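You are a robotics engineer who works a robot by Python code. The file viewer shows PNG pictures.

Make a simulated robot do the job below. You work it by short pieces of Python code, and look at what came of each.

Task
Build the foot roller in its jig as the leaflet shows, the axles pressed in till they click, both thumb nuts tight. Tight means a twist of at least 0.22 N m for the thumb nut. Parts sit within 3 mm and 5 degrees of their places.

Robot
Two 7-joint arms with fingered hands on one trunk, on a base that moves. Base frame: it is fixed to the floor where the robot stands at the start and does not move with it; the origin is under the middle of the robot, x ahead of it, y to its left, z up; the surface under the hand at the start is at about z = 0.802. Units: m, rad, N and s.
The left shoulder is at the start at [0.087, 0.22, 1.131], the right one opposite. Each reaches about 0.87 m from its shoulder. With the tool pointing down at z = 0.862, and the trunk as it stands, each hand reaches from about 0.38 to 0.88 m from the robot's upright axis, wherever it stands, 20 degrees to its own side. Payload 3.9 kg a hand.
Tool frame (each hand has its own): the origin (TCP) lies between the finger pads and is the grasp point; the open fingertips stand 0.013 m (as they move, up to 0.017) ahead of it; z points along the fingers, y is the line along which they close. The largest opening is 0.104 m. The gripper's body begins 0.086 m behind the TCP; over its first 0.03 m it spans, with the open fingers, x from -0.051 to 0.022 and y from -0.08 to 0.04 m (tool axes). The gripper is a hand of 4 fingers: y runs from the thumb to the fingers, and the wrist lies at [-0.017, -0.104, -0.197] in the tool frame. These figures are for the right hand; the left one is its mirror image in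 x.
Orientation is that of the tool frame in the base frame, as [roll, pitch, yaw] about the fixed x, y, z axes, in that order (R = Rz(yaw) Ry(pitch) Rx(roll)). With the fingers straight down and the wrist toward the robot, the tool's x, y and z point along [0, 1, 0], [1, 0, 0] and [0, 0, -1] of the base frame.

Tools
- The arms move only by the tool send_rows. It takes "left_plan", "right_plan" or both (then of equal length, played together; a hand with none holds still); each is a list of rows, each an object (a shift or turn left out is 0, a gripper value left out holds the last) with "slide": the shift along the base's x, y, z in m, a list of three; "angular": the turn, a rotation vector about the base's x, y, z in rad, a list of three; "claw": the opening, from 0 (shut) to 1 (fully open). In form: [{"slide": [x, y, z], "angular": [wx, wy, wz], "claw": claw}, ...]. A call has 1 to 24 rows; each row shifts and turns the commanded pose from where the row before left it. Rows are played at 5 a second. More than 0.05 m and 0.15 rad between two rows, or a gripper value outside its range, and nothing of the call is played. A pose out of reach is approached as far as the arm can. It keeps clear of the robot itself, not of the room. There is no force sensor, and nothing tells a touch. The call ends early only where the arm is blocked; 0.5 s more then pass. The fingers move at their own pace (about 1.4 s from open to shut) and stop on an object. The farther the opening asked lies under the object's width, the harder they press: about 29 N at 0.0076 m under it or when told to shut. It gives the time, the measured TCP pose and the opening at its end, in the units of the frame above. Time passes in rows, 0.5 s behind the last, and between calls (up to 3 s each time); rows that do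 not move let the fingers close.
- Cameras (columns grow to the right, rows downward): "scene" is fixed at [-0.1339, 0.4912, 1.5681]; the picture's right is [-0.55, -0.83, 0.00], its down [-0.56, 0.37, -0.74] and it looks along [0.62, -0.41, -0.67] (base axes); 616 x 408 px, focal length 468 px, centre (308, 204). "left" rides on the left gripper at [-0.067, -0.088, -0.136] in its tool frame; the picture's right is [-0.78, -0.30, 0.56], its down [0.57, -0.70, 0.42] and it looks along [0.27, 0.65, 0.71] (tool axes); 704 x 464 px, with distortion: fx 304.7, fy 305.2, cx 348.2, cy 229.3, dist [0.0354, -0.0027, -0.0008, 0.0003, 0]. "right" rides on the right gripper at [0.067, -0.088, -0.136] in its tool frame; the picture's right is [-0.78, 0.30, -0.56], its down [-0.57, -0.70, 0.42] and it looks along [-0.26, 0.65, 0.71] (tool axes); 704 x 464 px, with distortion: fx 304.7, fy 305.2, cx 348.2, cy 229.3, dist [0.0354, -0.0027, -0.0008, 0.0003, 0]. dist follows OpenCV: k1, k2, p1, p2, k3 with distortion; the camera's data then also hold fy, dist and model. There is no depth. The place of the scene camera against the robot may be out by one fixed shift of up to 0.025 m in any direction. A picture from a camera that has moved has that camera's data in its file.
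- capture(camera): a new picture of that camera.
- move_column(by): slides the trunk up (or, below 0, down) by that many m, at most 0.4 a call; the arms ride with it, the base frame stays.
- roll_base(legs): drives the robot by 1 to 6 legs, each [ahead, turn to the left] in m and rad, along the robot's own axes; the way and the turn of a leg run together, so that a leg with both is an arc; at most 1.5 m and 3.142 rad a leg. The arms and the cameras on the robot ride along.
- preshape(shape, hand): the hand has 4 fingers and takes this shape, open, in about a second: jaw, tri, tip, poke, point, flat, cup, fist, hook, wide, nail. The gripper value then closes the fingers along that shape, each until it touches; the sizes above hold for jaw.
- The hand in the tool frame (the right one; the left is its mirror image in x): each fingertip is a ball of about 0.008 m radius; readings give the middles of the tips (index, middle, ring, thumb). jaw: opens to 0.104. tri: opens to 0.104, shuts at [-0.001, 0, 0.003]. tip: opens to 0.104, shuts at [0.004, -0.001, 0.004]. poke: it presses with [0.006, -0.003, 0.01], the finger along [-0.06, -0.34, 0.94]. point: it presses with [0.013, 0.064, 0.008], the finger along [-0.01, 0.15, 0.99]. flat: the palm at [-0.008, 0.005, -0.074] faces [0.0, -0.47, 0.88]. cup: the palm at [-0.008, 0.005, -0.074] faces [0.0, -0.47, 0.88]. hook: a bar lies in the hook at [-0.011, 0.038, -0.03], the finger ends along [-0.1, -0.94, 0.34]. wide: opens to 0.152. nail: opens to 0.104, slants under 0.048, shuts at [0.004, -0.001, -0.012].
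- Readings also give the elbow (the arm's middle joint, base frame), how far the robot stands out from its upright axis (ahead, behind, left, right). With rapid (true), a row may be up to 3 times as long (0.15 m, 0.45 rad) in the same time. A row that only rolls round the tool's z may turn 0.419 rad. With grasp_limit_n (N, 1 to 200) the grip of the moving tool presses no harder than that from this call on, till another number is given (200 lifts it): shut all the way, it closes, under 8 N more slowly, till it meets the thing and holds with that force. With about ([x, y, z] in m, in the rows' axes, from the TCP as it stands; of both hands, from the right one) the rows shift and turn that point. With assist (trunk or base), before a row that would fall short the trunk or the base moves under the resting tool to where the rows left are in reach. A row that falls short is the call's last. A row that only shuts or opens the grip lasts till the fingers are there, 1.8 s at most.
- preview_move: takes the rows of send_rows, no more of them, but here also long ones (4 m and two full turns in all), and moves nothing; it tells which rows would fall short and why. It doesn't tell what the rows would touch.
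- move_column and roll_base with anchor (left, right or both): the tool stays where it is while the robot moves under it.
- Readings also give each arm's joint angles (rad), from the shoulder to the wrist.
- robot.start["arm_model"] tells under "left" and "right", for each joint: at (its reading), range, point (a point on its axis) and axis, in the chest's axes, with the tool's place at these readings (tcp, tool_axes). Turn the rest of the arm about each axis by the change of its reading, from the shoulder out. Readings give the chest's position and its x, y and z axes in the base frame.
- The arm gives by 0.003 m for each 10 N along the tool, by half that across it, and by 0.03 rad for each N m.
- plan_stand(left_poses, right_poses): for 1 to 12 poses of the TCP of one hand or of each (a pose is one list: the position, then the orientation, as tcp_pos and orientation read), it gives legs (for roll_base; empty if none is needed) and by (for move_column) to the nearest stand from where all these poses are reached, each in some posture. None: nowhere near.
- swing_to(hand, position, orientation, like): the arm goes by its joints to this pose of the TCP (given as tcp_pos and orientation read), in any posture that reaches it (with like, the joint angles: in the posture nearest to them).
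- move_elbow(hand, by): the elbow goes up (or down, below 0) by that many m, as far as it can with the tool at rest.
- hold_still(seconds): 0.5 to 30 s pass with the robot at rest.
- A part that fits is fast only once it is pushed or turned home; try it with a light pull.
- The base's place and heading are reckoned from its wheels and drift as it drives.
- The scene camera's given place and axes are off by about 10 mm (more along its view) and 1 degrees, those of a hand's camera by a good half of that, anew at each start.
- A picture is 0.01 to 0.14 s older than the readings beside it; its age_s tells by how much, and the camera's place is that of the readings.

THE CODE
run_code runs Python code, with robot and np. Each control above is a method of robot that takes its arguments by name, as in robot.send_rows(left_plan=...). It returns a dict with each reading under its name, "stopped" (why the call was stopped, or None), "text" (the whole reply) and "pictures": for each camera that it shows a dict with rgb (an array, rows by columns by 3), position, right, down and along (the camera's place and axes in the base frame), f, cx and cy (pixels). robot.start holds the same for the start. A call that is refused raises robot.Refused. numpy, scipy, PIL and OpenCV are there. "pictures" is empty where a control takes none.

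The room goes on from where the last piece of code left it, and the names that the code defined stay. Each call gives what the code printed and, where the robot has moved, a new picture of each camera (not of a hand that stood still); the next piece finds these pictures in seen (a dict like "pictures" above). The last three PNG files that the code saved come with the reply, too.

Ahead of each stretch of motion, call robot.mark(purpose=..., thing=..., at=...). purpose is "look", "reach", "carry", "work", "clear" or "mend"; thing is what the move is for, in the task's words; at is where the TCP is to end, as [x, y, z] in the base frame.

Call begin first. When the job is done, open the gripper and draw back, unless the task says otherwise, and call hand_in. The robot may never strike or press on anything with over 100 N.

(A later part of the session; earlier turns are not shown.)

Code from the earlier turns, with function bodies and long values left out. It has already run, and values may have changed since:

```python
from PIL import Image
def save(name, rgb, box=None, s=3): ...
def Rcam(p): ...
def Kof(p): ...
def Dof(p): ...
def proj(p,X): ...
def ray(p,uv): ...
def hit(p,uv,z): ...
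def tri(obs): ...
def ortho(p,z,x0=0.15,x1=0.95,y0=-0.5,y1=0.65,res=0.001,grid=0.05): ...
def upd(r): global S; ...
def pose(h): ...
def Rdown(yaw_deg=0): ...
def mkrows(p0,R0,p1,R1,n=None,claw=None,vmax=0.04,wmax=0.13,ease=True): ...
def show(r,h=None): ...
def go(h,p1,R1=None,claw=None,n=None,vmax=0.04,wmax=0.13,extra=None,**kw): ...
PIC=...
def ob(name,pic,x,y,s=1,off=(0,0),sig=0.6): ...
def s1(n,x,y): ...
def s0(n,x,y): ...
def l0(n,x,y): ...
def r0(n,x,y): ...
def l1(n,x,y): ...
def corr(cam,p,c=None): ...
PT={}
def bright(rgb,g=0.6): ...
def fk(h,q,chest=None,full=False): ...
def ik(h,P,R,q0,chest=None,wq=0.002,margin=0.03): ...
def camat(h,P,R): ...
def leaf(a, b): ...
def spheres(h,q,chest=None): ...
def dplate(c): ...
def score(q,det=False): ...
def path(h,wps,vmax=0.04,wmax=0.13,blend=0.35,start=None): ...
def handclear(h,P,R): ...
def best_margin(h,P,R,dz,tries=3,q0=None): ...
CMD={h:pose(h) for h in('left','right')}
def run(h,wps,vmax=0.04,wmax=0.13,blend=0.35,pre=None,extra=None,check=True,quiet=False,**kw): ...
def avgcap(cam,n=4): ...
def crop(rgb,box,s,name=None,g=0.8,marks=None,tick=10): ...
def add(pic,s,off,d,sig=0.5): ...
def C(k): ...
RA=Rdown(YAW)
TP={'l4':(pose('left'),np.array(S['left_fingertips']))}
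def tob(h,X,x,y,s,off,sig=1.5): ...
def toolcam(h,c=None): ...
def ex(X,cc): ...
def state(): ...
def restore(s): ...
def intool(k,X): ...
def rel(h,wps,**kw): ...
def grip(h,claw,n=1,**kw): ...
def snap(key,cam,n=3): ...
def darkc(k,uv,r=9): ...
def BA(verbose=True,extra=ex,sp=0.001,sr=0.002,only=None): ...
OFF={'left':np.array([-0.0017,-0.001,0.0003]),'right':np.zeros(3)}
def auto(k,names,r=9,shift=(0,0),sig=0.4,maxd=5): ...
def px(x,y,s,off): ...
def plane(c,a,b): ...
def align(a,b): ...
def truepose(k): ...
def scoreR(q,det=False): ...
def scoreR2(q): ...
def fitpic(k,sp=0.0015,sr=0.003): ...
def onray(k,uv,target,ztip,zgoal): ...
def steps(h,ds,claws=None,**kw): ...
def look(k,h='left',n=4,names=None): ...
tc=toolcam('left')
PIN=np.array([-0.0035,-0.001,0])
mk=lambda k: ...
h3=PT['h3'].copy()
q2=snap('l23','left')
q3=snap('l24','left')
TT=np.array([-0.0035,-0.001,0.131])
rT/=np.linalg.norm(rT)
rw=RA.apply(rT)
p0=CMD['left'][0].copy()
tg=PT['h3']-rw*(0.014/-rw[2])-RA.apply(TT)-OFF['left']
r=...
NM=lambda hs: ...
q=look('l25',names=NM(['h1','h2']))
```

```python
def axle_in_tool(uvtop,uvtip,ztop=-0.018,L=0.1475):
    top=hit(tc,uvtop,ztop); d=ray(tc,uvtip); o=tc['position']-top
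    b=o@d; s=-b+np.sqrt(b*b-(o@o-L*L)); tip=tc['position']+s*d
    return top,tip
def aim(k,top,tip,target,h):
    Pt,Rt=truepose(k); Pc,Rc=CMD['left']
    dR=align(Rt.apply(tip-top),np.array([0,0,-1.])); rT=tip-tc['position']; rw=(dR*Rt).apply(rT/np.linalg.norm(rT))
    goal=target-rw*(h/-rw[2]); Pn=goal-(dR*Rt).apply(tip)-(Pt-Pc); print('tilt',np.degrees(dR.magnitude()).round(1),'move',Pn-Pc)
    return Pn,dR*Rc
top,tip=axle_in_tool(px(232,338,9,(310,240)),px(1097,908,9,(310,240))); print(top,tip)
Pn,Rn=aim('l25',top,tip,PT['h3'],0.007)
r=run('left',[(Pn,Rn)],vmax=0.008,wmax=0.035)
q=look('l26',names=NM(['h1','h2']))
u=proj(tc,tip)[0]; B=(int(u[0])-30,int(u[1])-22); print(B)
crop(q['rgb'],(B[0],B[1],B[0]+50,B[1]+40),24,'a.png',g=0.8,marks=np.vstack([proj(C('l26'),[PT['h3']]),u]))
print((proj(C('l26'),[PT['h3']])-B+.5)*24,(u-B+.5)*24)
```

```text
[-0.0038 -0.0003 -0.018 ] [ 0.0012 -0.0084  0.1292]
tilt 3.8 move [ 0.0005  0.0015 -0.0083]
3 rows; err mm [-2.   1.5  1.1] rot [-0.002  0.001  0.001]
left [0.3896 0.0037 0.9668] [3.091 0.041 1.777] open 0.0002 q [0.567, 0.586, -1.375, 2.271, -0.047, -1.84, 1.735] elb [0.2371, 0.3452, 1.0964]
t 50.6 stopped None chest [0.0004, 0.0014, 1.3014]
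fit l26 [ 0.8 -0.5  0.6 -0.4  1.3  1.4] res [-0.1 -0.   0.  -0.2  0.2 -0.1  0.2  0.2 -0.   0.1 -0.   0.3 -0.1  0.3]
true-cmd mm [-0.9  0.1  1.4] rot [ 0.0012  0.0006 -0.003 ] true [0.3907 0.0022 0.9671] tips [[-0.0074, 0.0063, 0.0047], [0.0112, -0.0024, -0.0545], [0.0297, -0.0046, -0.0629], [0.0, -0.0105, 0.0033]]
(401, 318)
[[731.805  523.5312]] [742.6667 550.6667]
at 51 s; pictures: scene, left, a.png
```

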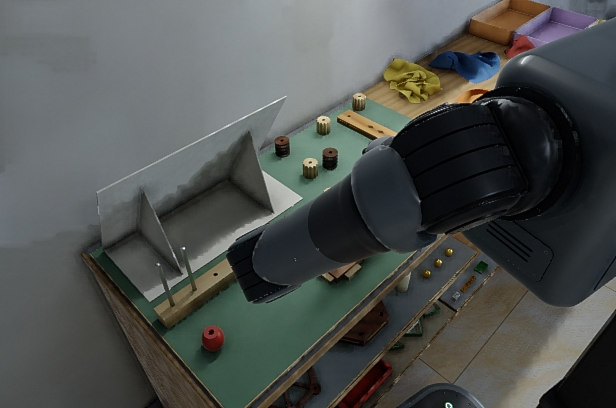

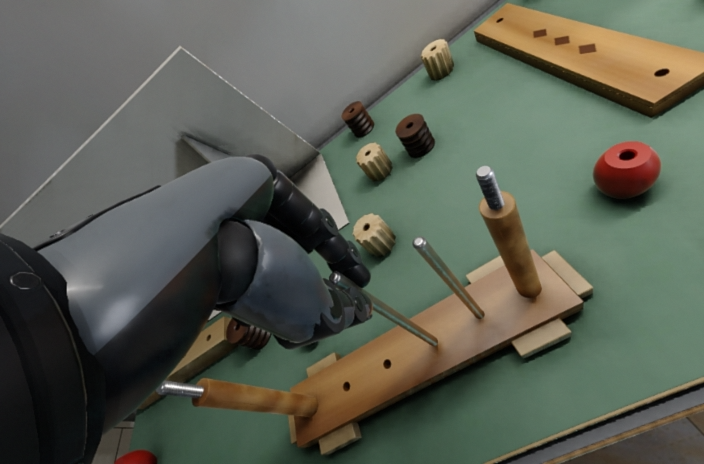

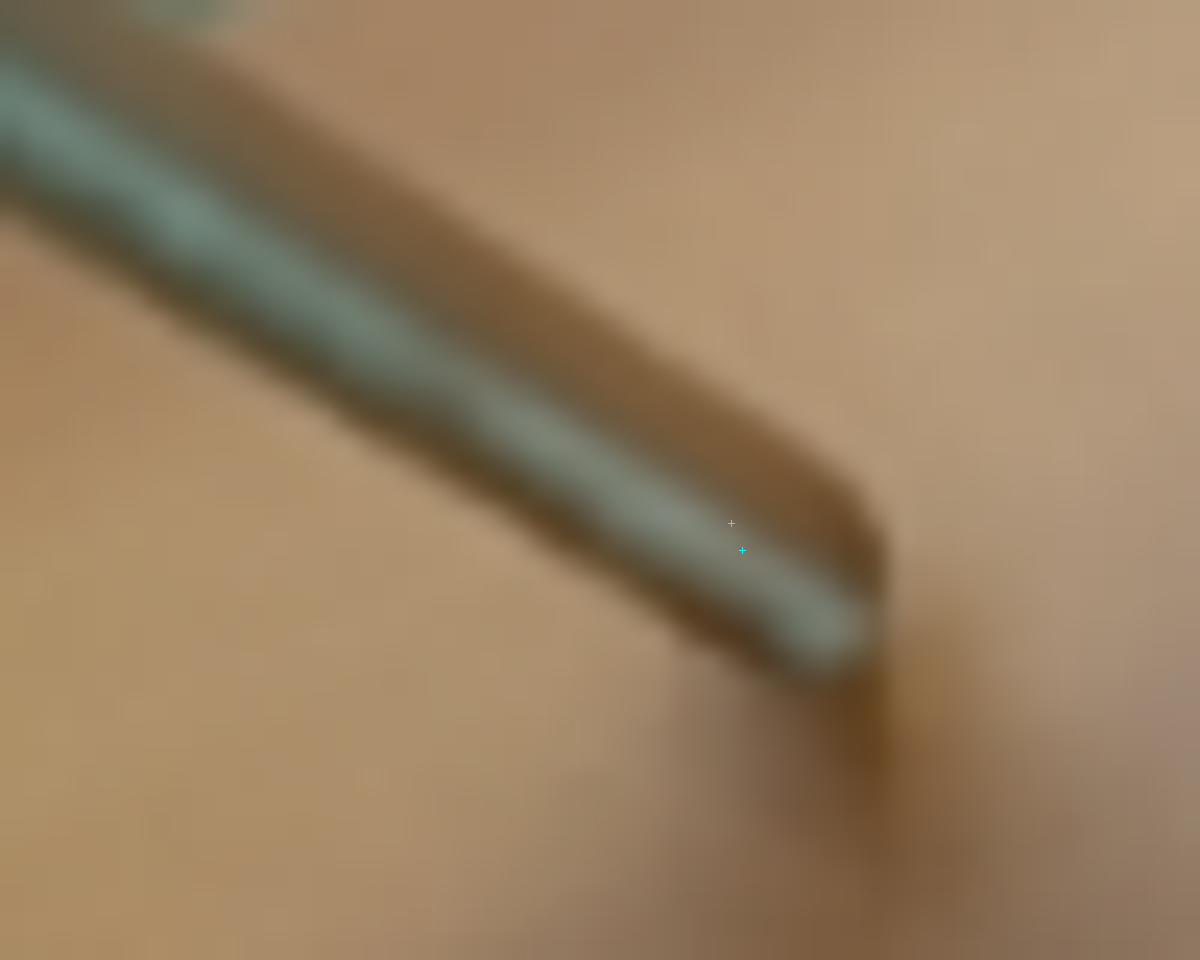

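```python
def feed(k,uv,top,hole,deep=0.006):
    _,tip=axle_in_tool(proj(tc,top)[0],uv); Pt,Rt=truepose(k); zt=(Pt+Rt.apply(tip))[2]; print('tip above hole',zt-hole[2])
    d1,dv=onray(k,uv,hole,zt,hole[2]+0.004); d2,_=onray(k,uv,hole,zt,hole[2]-0.0015)
    robot.mark(purpose='work',thing='axle',at=(CMD['left'][0]+d2+[0,0,-deep]).tolist())
    return steps('left',[d1,(d2-d1)/2,(d2-d1)/2,[0,0,-deep/2],[0,0,-deep/2]])
r=feed('l26',px(790,578,24,B),top,PT['h3'])
q=look('l27',names=NM(['h1','h2']))
crop(q['rgb'],(310,240,470,360),9,'a.png',g=0.7,marks=proj(C('l27'),[PT['h3']+[0,0,z] for z in(0,0.03,0.06,0.09,0.1385)]))
```

```text
tip above hole 0.007223351435909242
err mm [-1.8  0.5  2.2] rot [ 0.001  0.    -0.002] pos [0.3948 0.0067 0.9532] open 0.0002 None 51.9
fit l27 [ 0.  -0.  -0.5 -0.9  0.8  0.9] res [-0.1  0.1  0.  -0.1  0.1 -0.1  0.2  0.1 -0.   0.1 -0.1  0.2 -0.1  0.3]
true-cmd mm [-0.5  0.6  2. ] rot [ 0.0012 -0.0014 -0.0033] true [0.3961 0.0069 0.953 ] tips [[-0.0074, 0.0063, 0.0047], [0.0112, -0.0024, -0.0545], [0.0297, -0.0046, -0.0629], [0.0, -0.0105, 0.0033]]
at 52 s; pictures: scene, left, a.png
```

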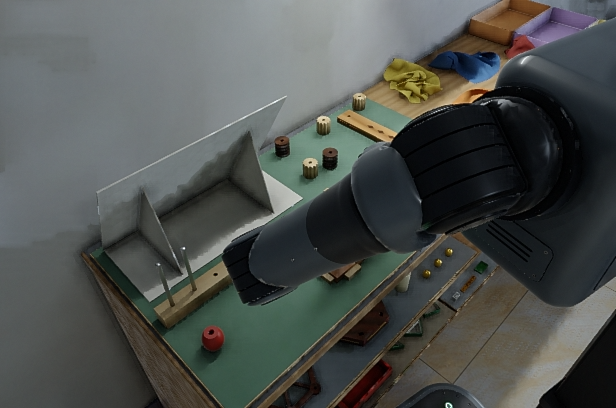

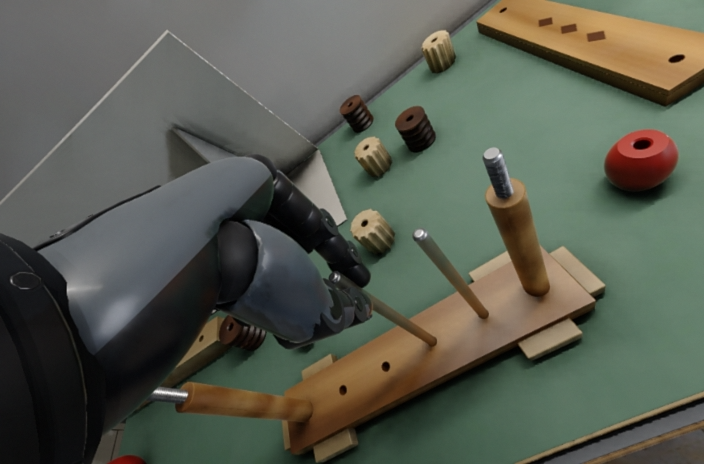

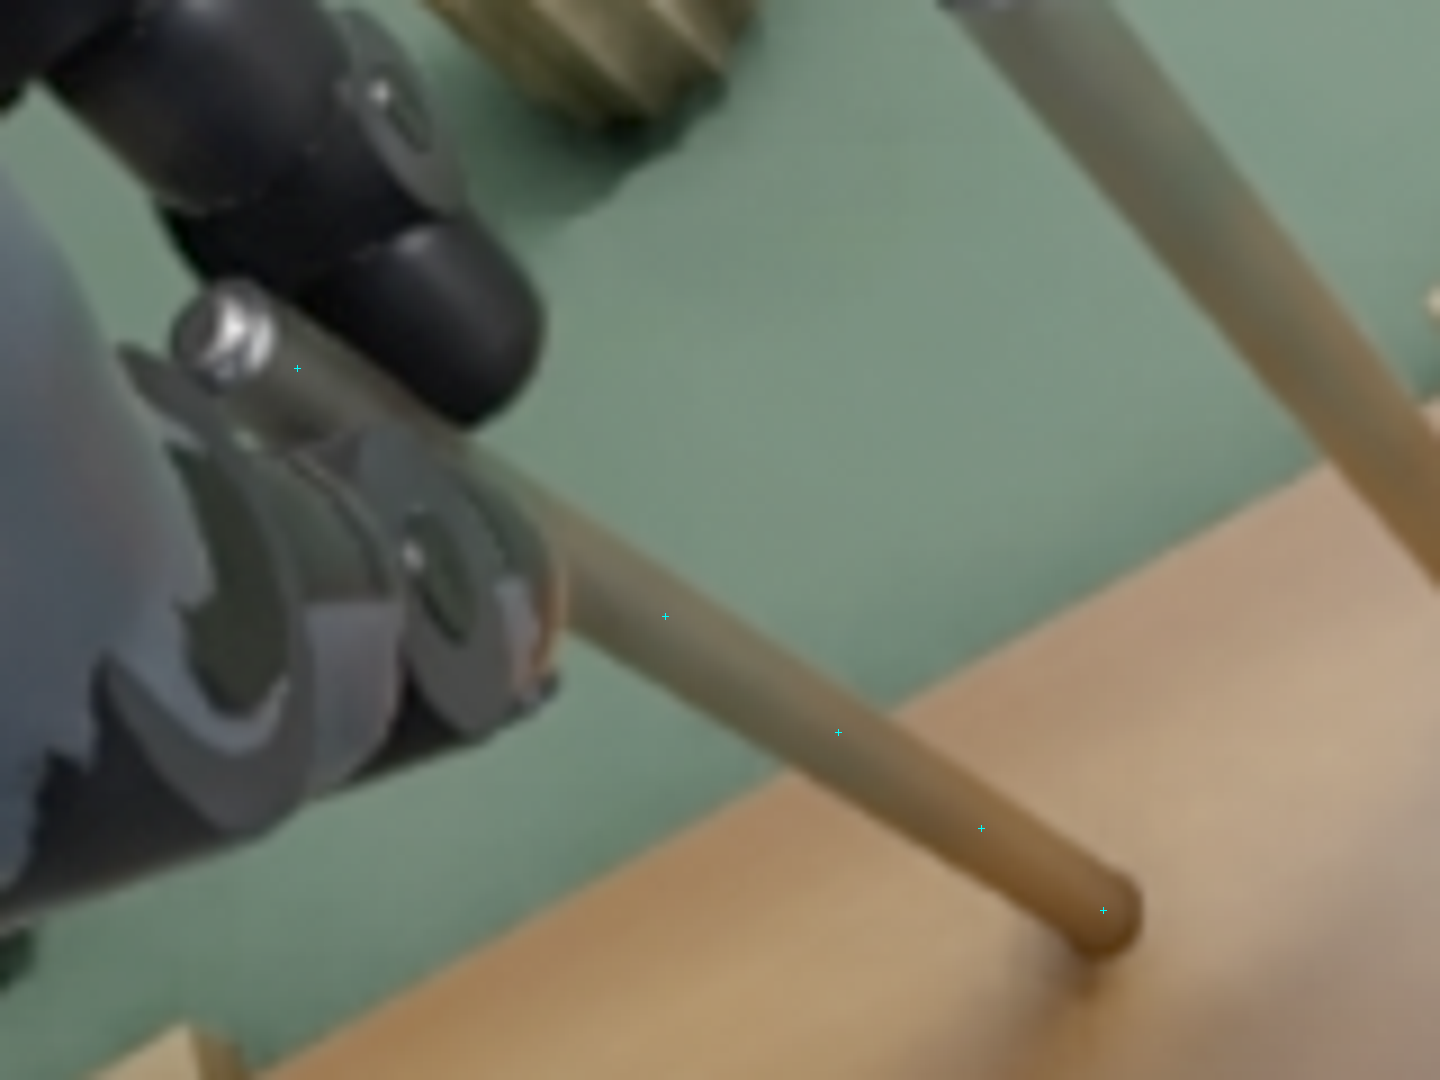

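```python
ims=[]
def topcrop(k,hole,s=12):
    u=proj(C(k),hole+[0,0,0.1385])[0]
    return crop(PIC[k][1]['rgb'],(312,252,372,312),s,g=0.7,marks=proj(C(k),[hole+[0,0,z] for z in(0.1385,0.1435)]))
ims.append(topcrop('l27',PT['h3'],7))
for i in range(3):
    r=steps('left',[[0,0,-0.004]]); k='l28_%d'%i
    q=look(k,names=NM(['h1','h2'])); ims.append(topcrop(k,PT['h3'],7))
Image.fromarray(np.hstack(ims)).save('a.png')
```

```text
err mm [-0.7  1.5  3.2] rot [ 0.    -0.    -0.001] pos [0.3959 0.0077 0.9502] open 0.0003 None 52.6
fit l28_0 [-0.1 -1.   0.2  0.9  1.5  1.4] res [ 0.  -0.  -0.2 -0.1  0.1 -0.   0.2 -0.  -0.   0.2  0.   0.2  0.   0.2]
true-cmd mm [-0.3  0.   3. ] rot [ 0.0008 -0.0031 -0.0029] true [0.3964 0.0063 0.95  ] tips [[-0.0074, 0.0063, 0.0047], [0.0112, -0.0024, -0.0545], [0.0297, -0.0046, -0.0629], [-0.0004, -0.0109, 0.0031]]
err mm [-1.8  0.6  4.6] rot [-0.002 -0.001 -0.001] pos [0.3948 0.0068 0.9476] open 0.0017 None 53.1
fit l28_1 [ 0.2 -0.6  0.5 -0.3  1.4  0.5] res [-0.   0.  -0.  -0.1  0.  -0.1  0.1 -0.   0.1  0.2 -0.1  0.3  0.   0.2]
true-cmd mm [-0.7 -1.4  5.1] rot [ 0.0011 -0.0032 -0.003 ] true [0.3959 0.0048 0.9481] tips [[-0.0067, 0.0063, 0.0038], [0.0114, -0.0017, -0.0568], [0.0302, -0.0052, -0.0641], [0.0011, -0.0096, 0.0034]]
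err mm [-1.3 -0.5  7.4] rot [-0.001 -0.004 -0.002] pos [0.3953 0.0057 0.9464] open 0.0022 None 53.7
fit l28_2 [-0.2  0.   0.3  0.2  0.7  1.3] res [ 0.1  0.  -0.1 -0.1  0.1  0.1  0.2  0.  -0.1  0.1 -0.1  0.2  0.1 -0. ]
true-cmd mm [-0.7 -1.7  8.1] rot [-0.0015 -0.0056 -0.0022] true [0.396  0.0045 0.947 ] tips [[-0.0067, 0.0063, 0.0038], [0.0114, -0.0017, -0.0568], [0.0302, -0.0052, -0.0641], [0.0013, -0.0101, 0.0016]]
at 54 s; pictures: scene, left, a.png
```

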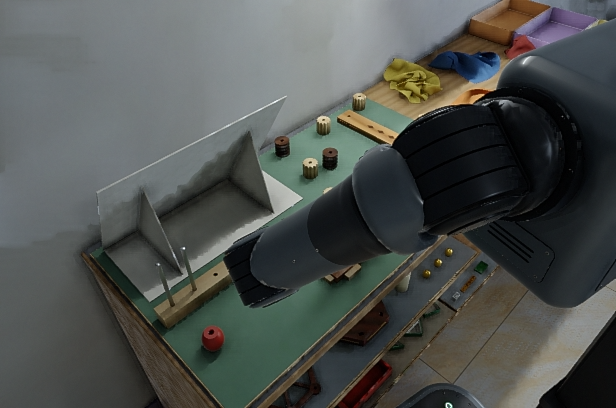

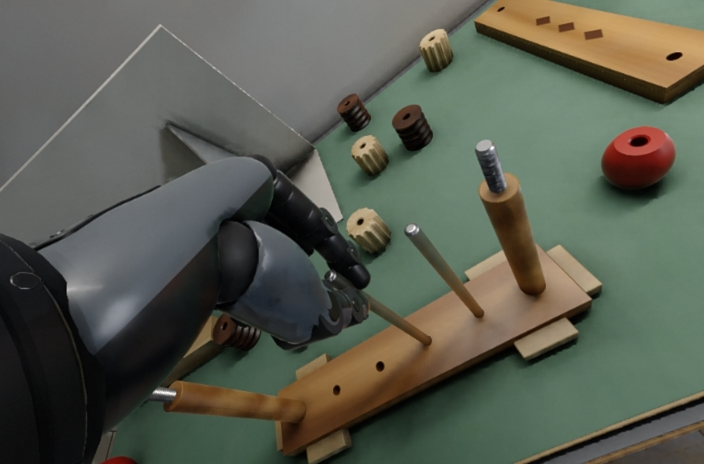

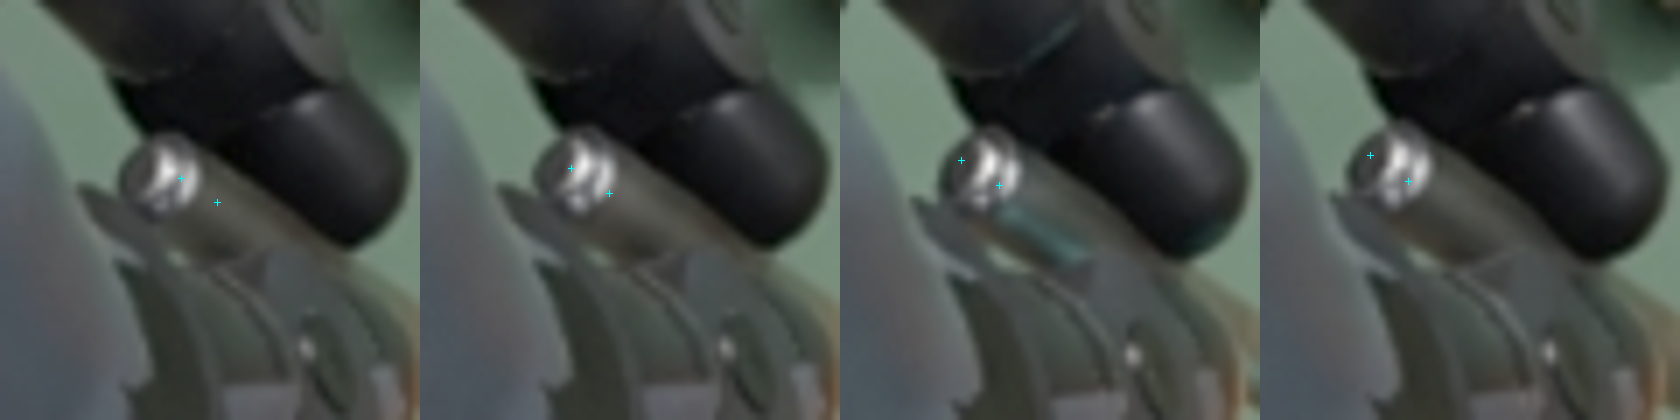

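```python
r=steps('left',[[-0.001,0,0.005],[-0.001,0,0.0045]])
q=look('l29',names=[(['rR','nutR','railN'],11,0.5),(['lC','dD','dA'],4,0.5),(['lE'],6,0.5)])
crop(q['rgb'],(310,130,620,370),5,'a.png',g=0.7,marks=proj(C('l29'),[PT['h3']+[0,0,z] for z in(0,0.06,0.1385)]+[PT['h4']+[0,0,z] for z in(0,0.1385)]+[PT[k] for k in('studR','h2','bc_fr')]))
```

```text
err mm [-0.7 -0.   0.2] rot [ 0.003  0.002 -0.001] pos [0.3939 0.0062 0.9487] open 0.0015 None 54.5
fit l29 [ 0.1 -0.8  0.6 -0.   0.4  0.2] res [-0.1 -0.2  0.1  0.1  0.  -0.   0.1  0.1 -0.   0.1  0.  -0.1]
true-cmd mm [-1.1 -2.   1.5] rot [ 0.0027  0.0006 -0.0016] true [0.3935 0.0042 0.9499] tips [[-0.0067, 0.0063, 0.0038], [0.0114, -0.0017, -0.0568], [0.0302, -0.0052, -0.0641], [0.0013, -0.0101, 0.0026]]
at 55 s; pictures: scene, a.png
```

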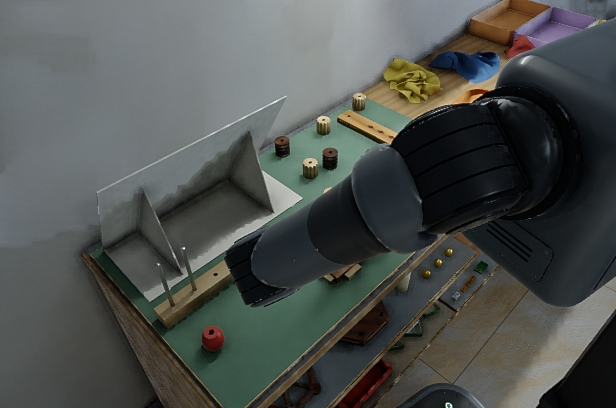

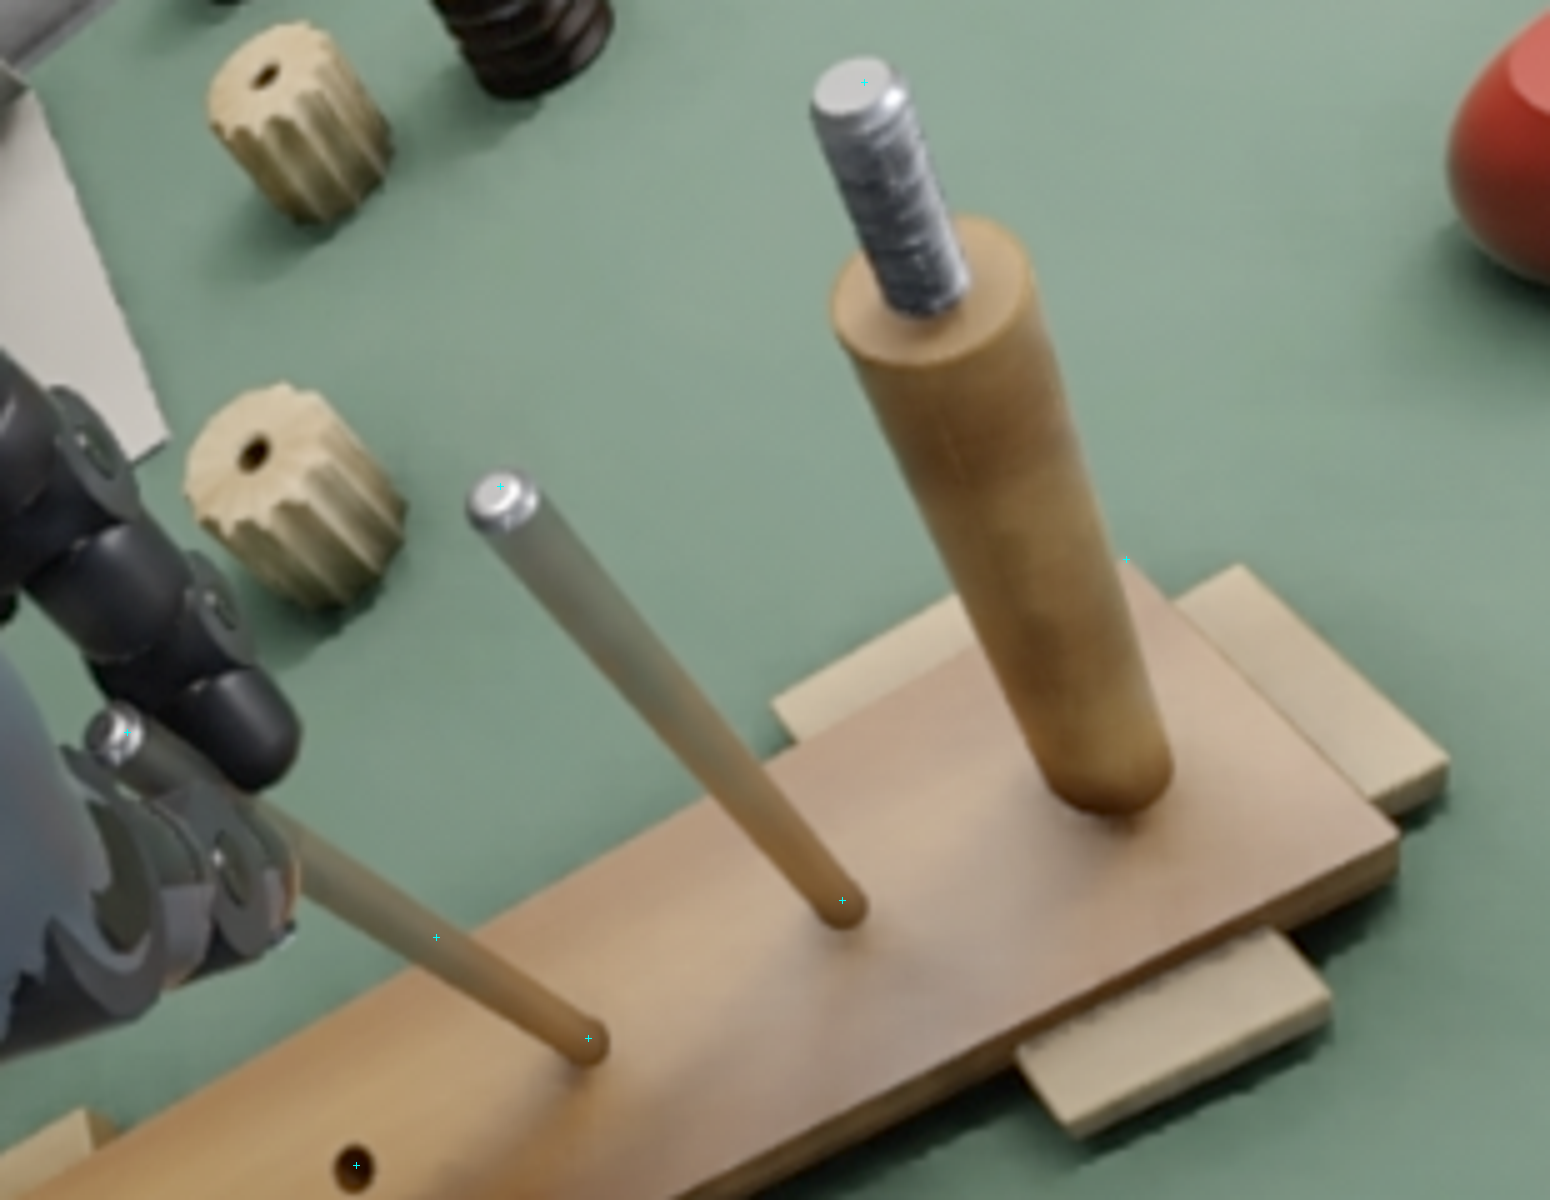

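```python
r=steps('left',[[0,0,0.003]])
q=look('l30',names=[(['rR','nutR','railN'],11,0.5),(['lC','dD','dA'],4,0.5),(['lE'],6,0.5)])
crop(q['rgb'],(310,130,620,370),5,'a.png',g=0.7,marks=proj(C('l30'),[PT['h3']+[0,0,z] for z in(0,0.06,0.1385)]+[PT['h4']+[0,0,z] for z in(0,0.1385)]+[PT[k] for k in('studR','h2','bc_fr')]))
```

```text
err mm [-1.2  1.2  1.2] rot [0.003 0.002 0.001] pos [0.3934 0.0074 0.9527] open 0.0013 None 55.1
fit l30 [0.4 0.  1.3 0.3 0.5 2.1] res [-0.1  0.   0.   0.1 -0.   0.1  0.1  0.   0.2 -0.1 -0.  -0.1]
true-cmd mm [-1.1 -0.5  0.9] rot [ 0.0028  0.0001 -0.0008] true [0.3935 0.0058 0.9524] tips [[-0.0067, 0.0063, 0.0038], [0.0114, -0.0017, -0.0568], [0.0302, -0.0052, -0.0641], [0.0013, -0.0101, 0.0026]]
at 55 s; pictures: scene, a.png
```

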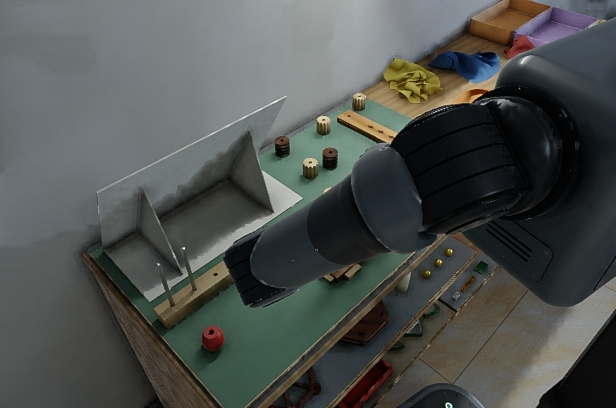

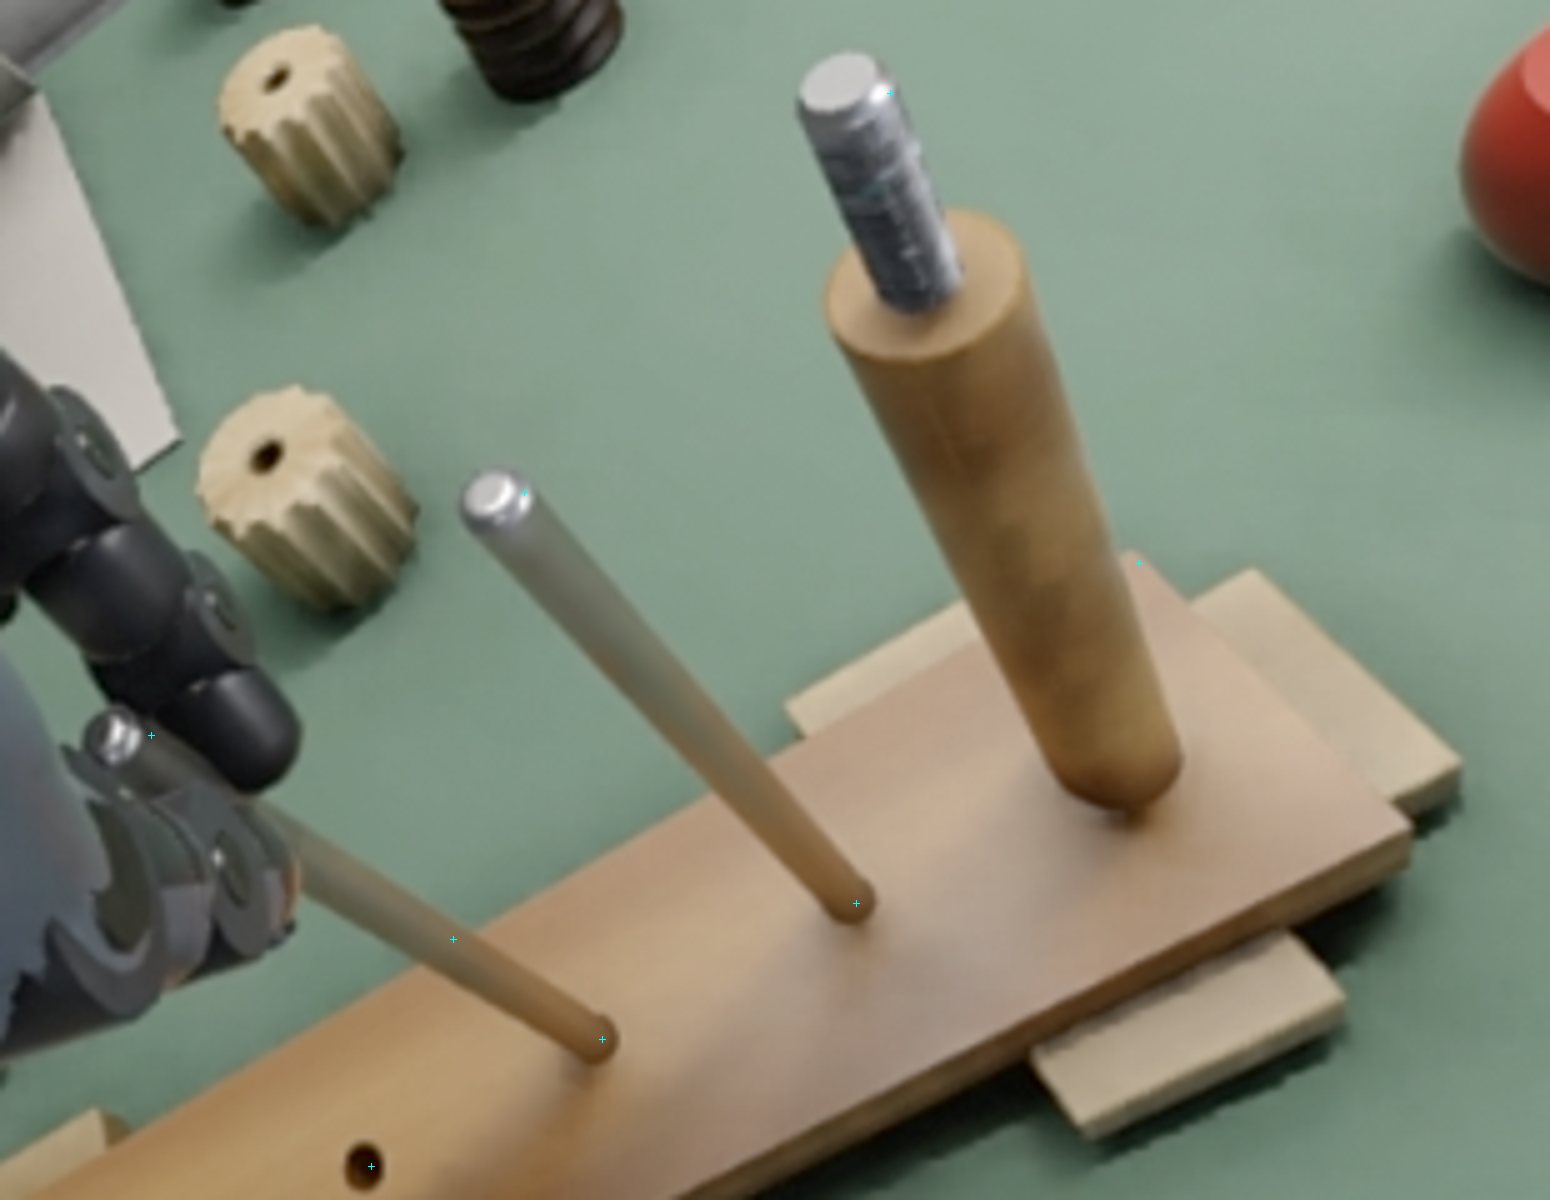

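```python
p0=CMD['left'][0].copy()
robot.mark(purpose='clear',thing='axle',at=[0.41,0.03,1.02])
r=steps('left',[[0,0,-0.005],[0,0,0],[0,0,0]],[None,0.12,0.25])
r=run('left',[(p0+[0,0,0.035],None,0.25),([0.41,0.03,1.02],RA,0.25)],vmax=0.035)
q=look('l31',names=NM(['h1','h2']))
crop(q['rgb'],(380,200,640,420),6,'a.png',g=0.7,marks=proj(C('l31'),[PT['h3']+[0,0,z] for z in(0,0.06,0.1385)]+[PT['h4']+[0,0,z] for z in(0,0.1385)]+[PT[k] for k in('studR','h2','bc_fr')]))
```

```text
err mm [-0.7  0.1  1. ] rot [ 0.002  0.001 -0.002] pos [0.3939 0.0063 0.9475] open 0.0236 None 57.1
4 rows; err mm [-1.4  0.9  2. ] rot [ 0.008  0.002 -0.001]
left [0.4086 0.0309 1.022 ] [-3.141 -0.008  1.776] open 0.0236 q [0.62, 0.635, -1.194, 2.379, 0.159, -1.948, 1.623] elb [0.2544, 0.3549, 1.1148]
t 58.3 stopped None chest [-0.0005, -0.0005, 1.3014]
fit l31 [ 0.1  0.4  0.4 -0.3  0.2  1.1] res [ 0.  -0.1 -0.1 -0.   0.3  0.2 -0.2  0.  -0.1  0.1 -0.1  0.3]
true-cmd mm [-1.2 -0.3  2.4] rot [ 0.0054 -0.0022 -0.0042] true [0.4088 0.0297 1.0224] tips [[-0.0089, 0.0199, 0.0044], [0.0112, -0.0041, -0.0459], [0.0301, -0.0062, -0.0543], [-0.0003, -0.0211, 0.0029]]
at 58 s; pictures: scene, left, a.png
```

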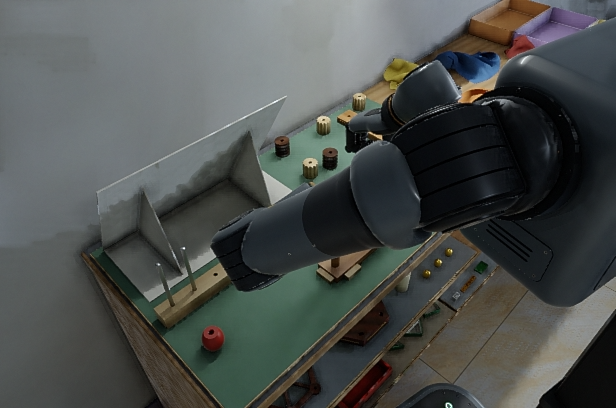

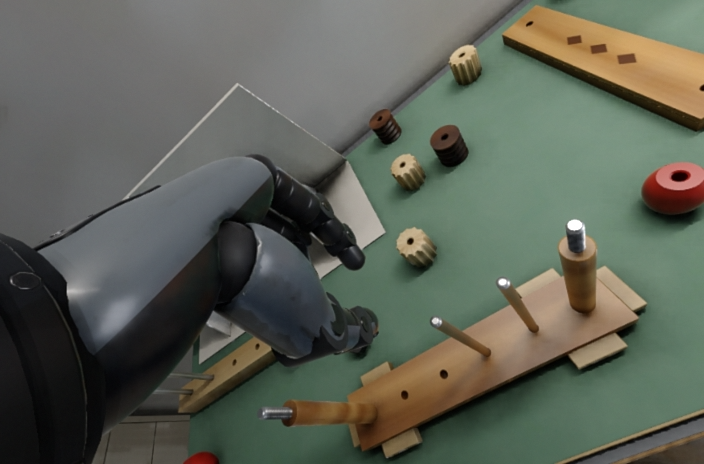

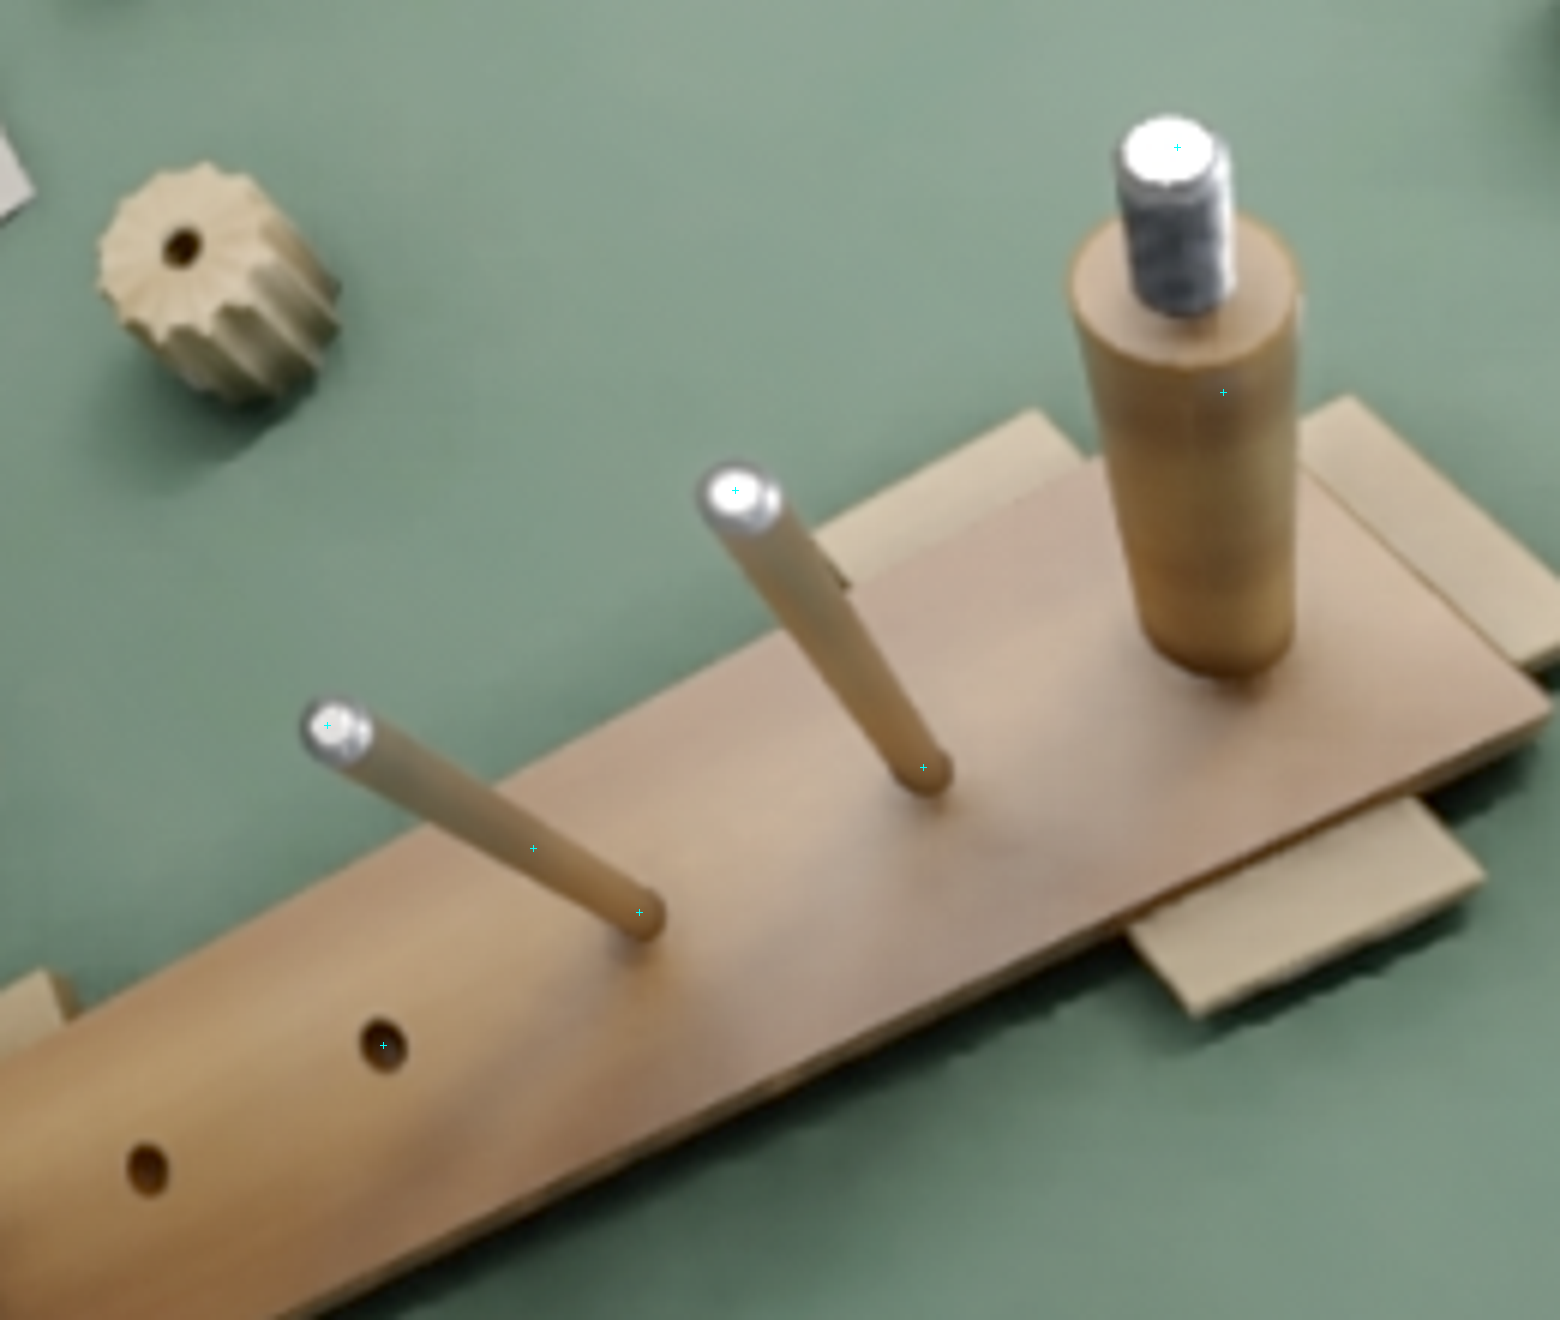

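```python
PIN=np.array([-0.0035,-0.0005,0])
def hover_ax(n,k):
    a=PT[n]; robot.mark(purpose='reach',thing='axle',at=[a[0],a[1],0.943])
    tg=np.array([a[0],a[1],0.98])-RA.apply(PIN)-np.array([0.0,0.001,0])
    r=run('left',[([0.44,0.17,1.035],RA,0.22),(tg+[0,-0.02,0.03],RA,0.22),(tg,RA,0.22)])
    return snap(k,'left')
q=hover_ax('ax2','l32')
auto('l32',['ab4','ab3'],9); auto('l32',['dF'],14,sig=0.5,maxd=7); fitpic('l32')
crop(q['rgb'],(310,240,470,360),9,'a.png',g=0.7,marks=proj(C('l32'),[PT[k] for k in('ax2','ab2','ab1')]))
print(intool('l32',PT['ax2']),intool('l32',PT['ab2']))
```

```text
12 rows; err mm [-0.5  1.7  0.6] rot [ 0.008  0.001 -0.001]
left [0.4527 0.4101 0.9806] [ 3.141 -0.008  1.776] open 0.0227 q [-0.4, 0.988, 0.065, 2.243, 0.546, -1.107, 0.688] elb [0.0039, 0.4625, 1.1521]
t 61.2 stopped None chest [0.0006, 0.0003, 1.3022]
ab4 [541.9 273.2] [ 1.5 -0.7] 110
ab3 [486.4 304.3] [ 1.7 -0.5] 88
dF [664.4 240.5] [ 1.4 -1. ] 293
fit l32 [-1.2  0.4 -0.4  0.3 -0.6  1.5] res [ 0.   0.  -0.2 -0.1  0.1  0.1]
[-0.0041 -0.0011  0.0213] [-0.0038 -0.0014  0.1392]
at 61 s; pictures: scene, left, a.png
```

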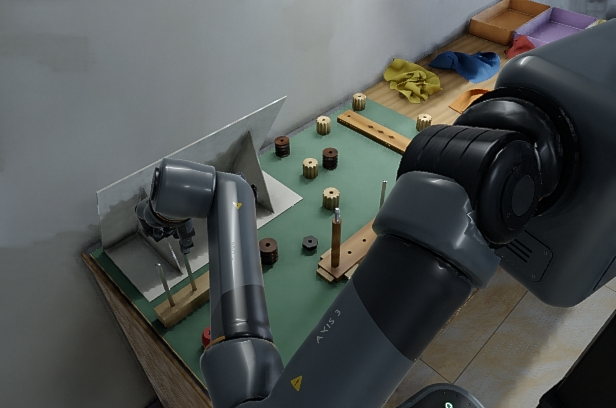

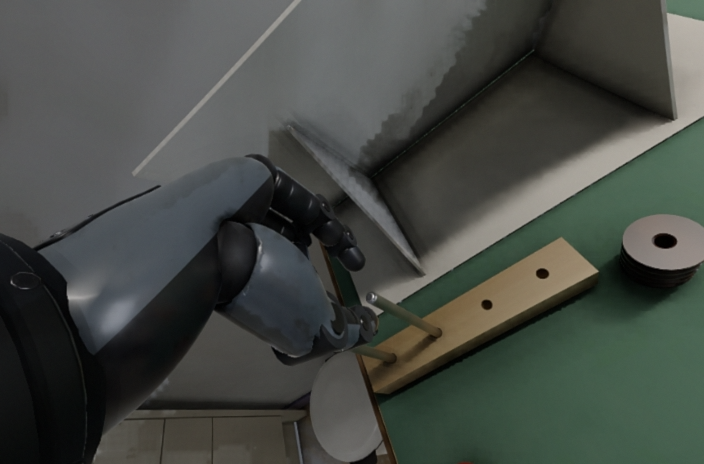

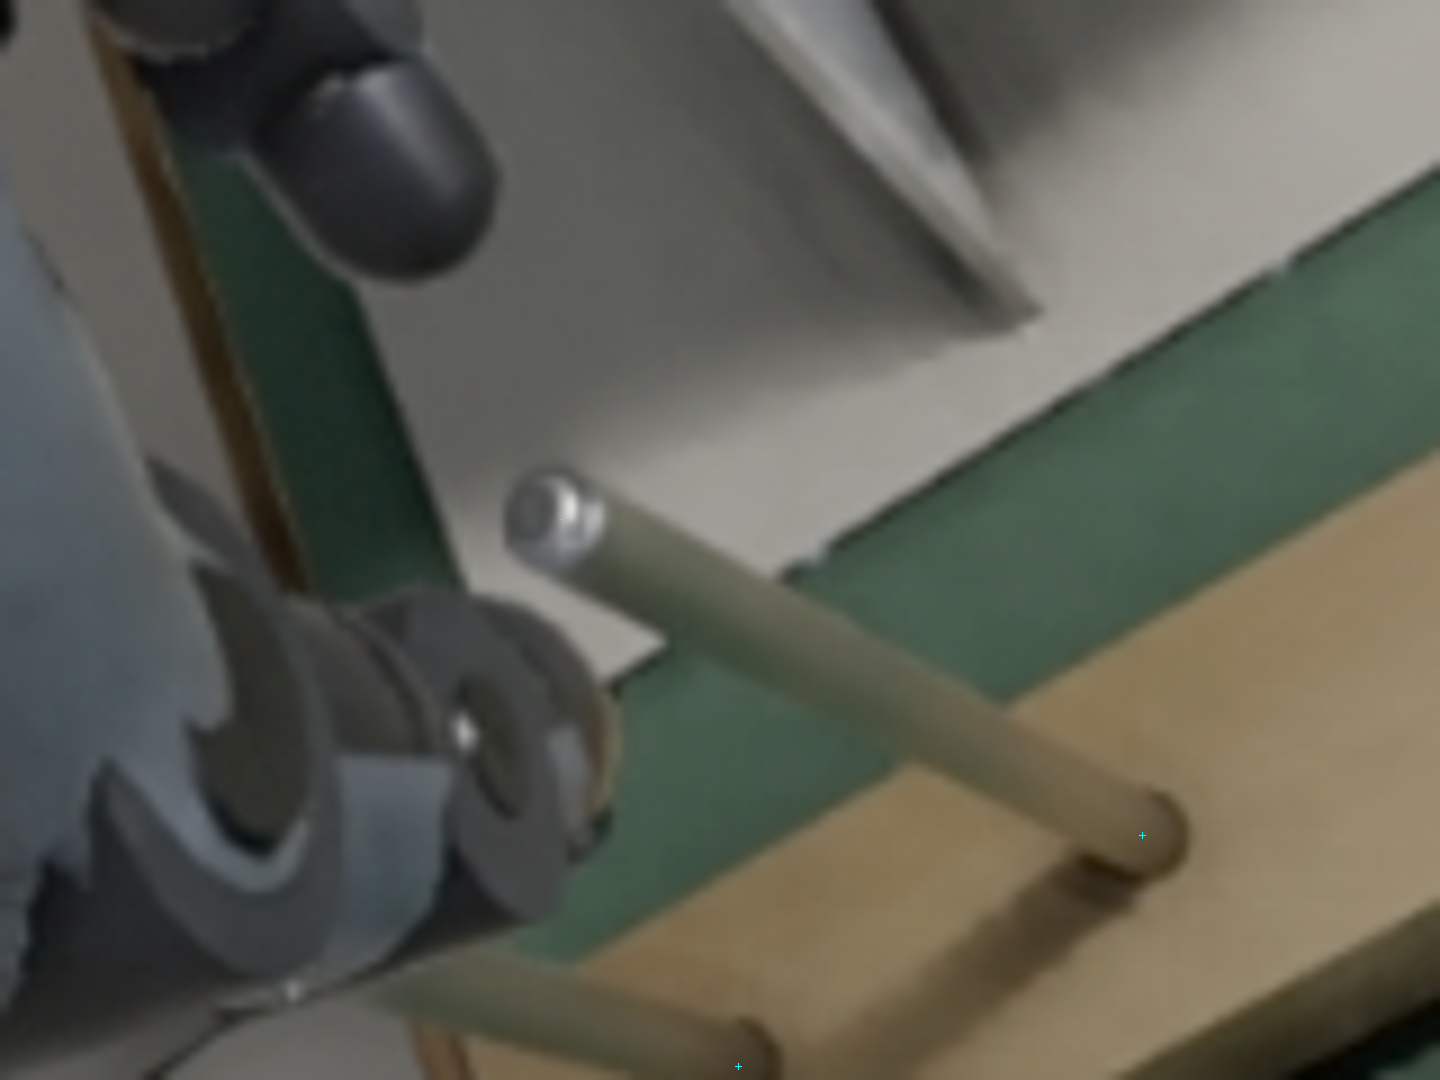

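```python
def grab_ax(n,k,k2,ztop=-0.018):
    t=intool(k,PT[n]); d=CMD['left'][1].apply(t-PIN-[0,0,ztop]); print(d)
    r=rel('left',[([d[0],d[1],-0.012],None,0.18),(d,None,0.18)],vmax=0.02,extra=[{'claw':0.0}],grasp_limit_n=10)
    q=snap(k2,'left'); print(TP[k2][1])
    Image.fromarray(np.hstack([crop(PIC[kk][1]['rgb'],(310,240,450,360),6,g=0.6,marks=mk(kk)) for kk in('l23',k2)])).save('a.png')
grab_ax('ax2','l32','l33')
```

```text
[-0.0005 -0.0007 -0.0393]
4 rows; err mm [-1.1  2.5  0.6] rot [ 0.008  0.001 -0.001]
left [0.4516 0.4102 0.9413] [ 3.141 -0.008  1.776] open 0.0019 q [-0.401, 0.951, -0.023, 2.178, 0.457, -1.025, 0.7] elb [-0.0009, 0.4546, 1.1409]
t 63.7 stopped None chest [0.0004, 0.0003, 1.3018]
[[-0.0069  0.0055  0.0035]
 [ 0.0119 -0.004  -0.0509]
 [ 0.0302 -0.007  -0.0586]
 [ 0.0022 -0.0086  0.0017]]
at 64 s; pictures: scene, left, a.png
```

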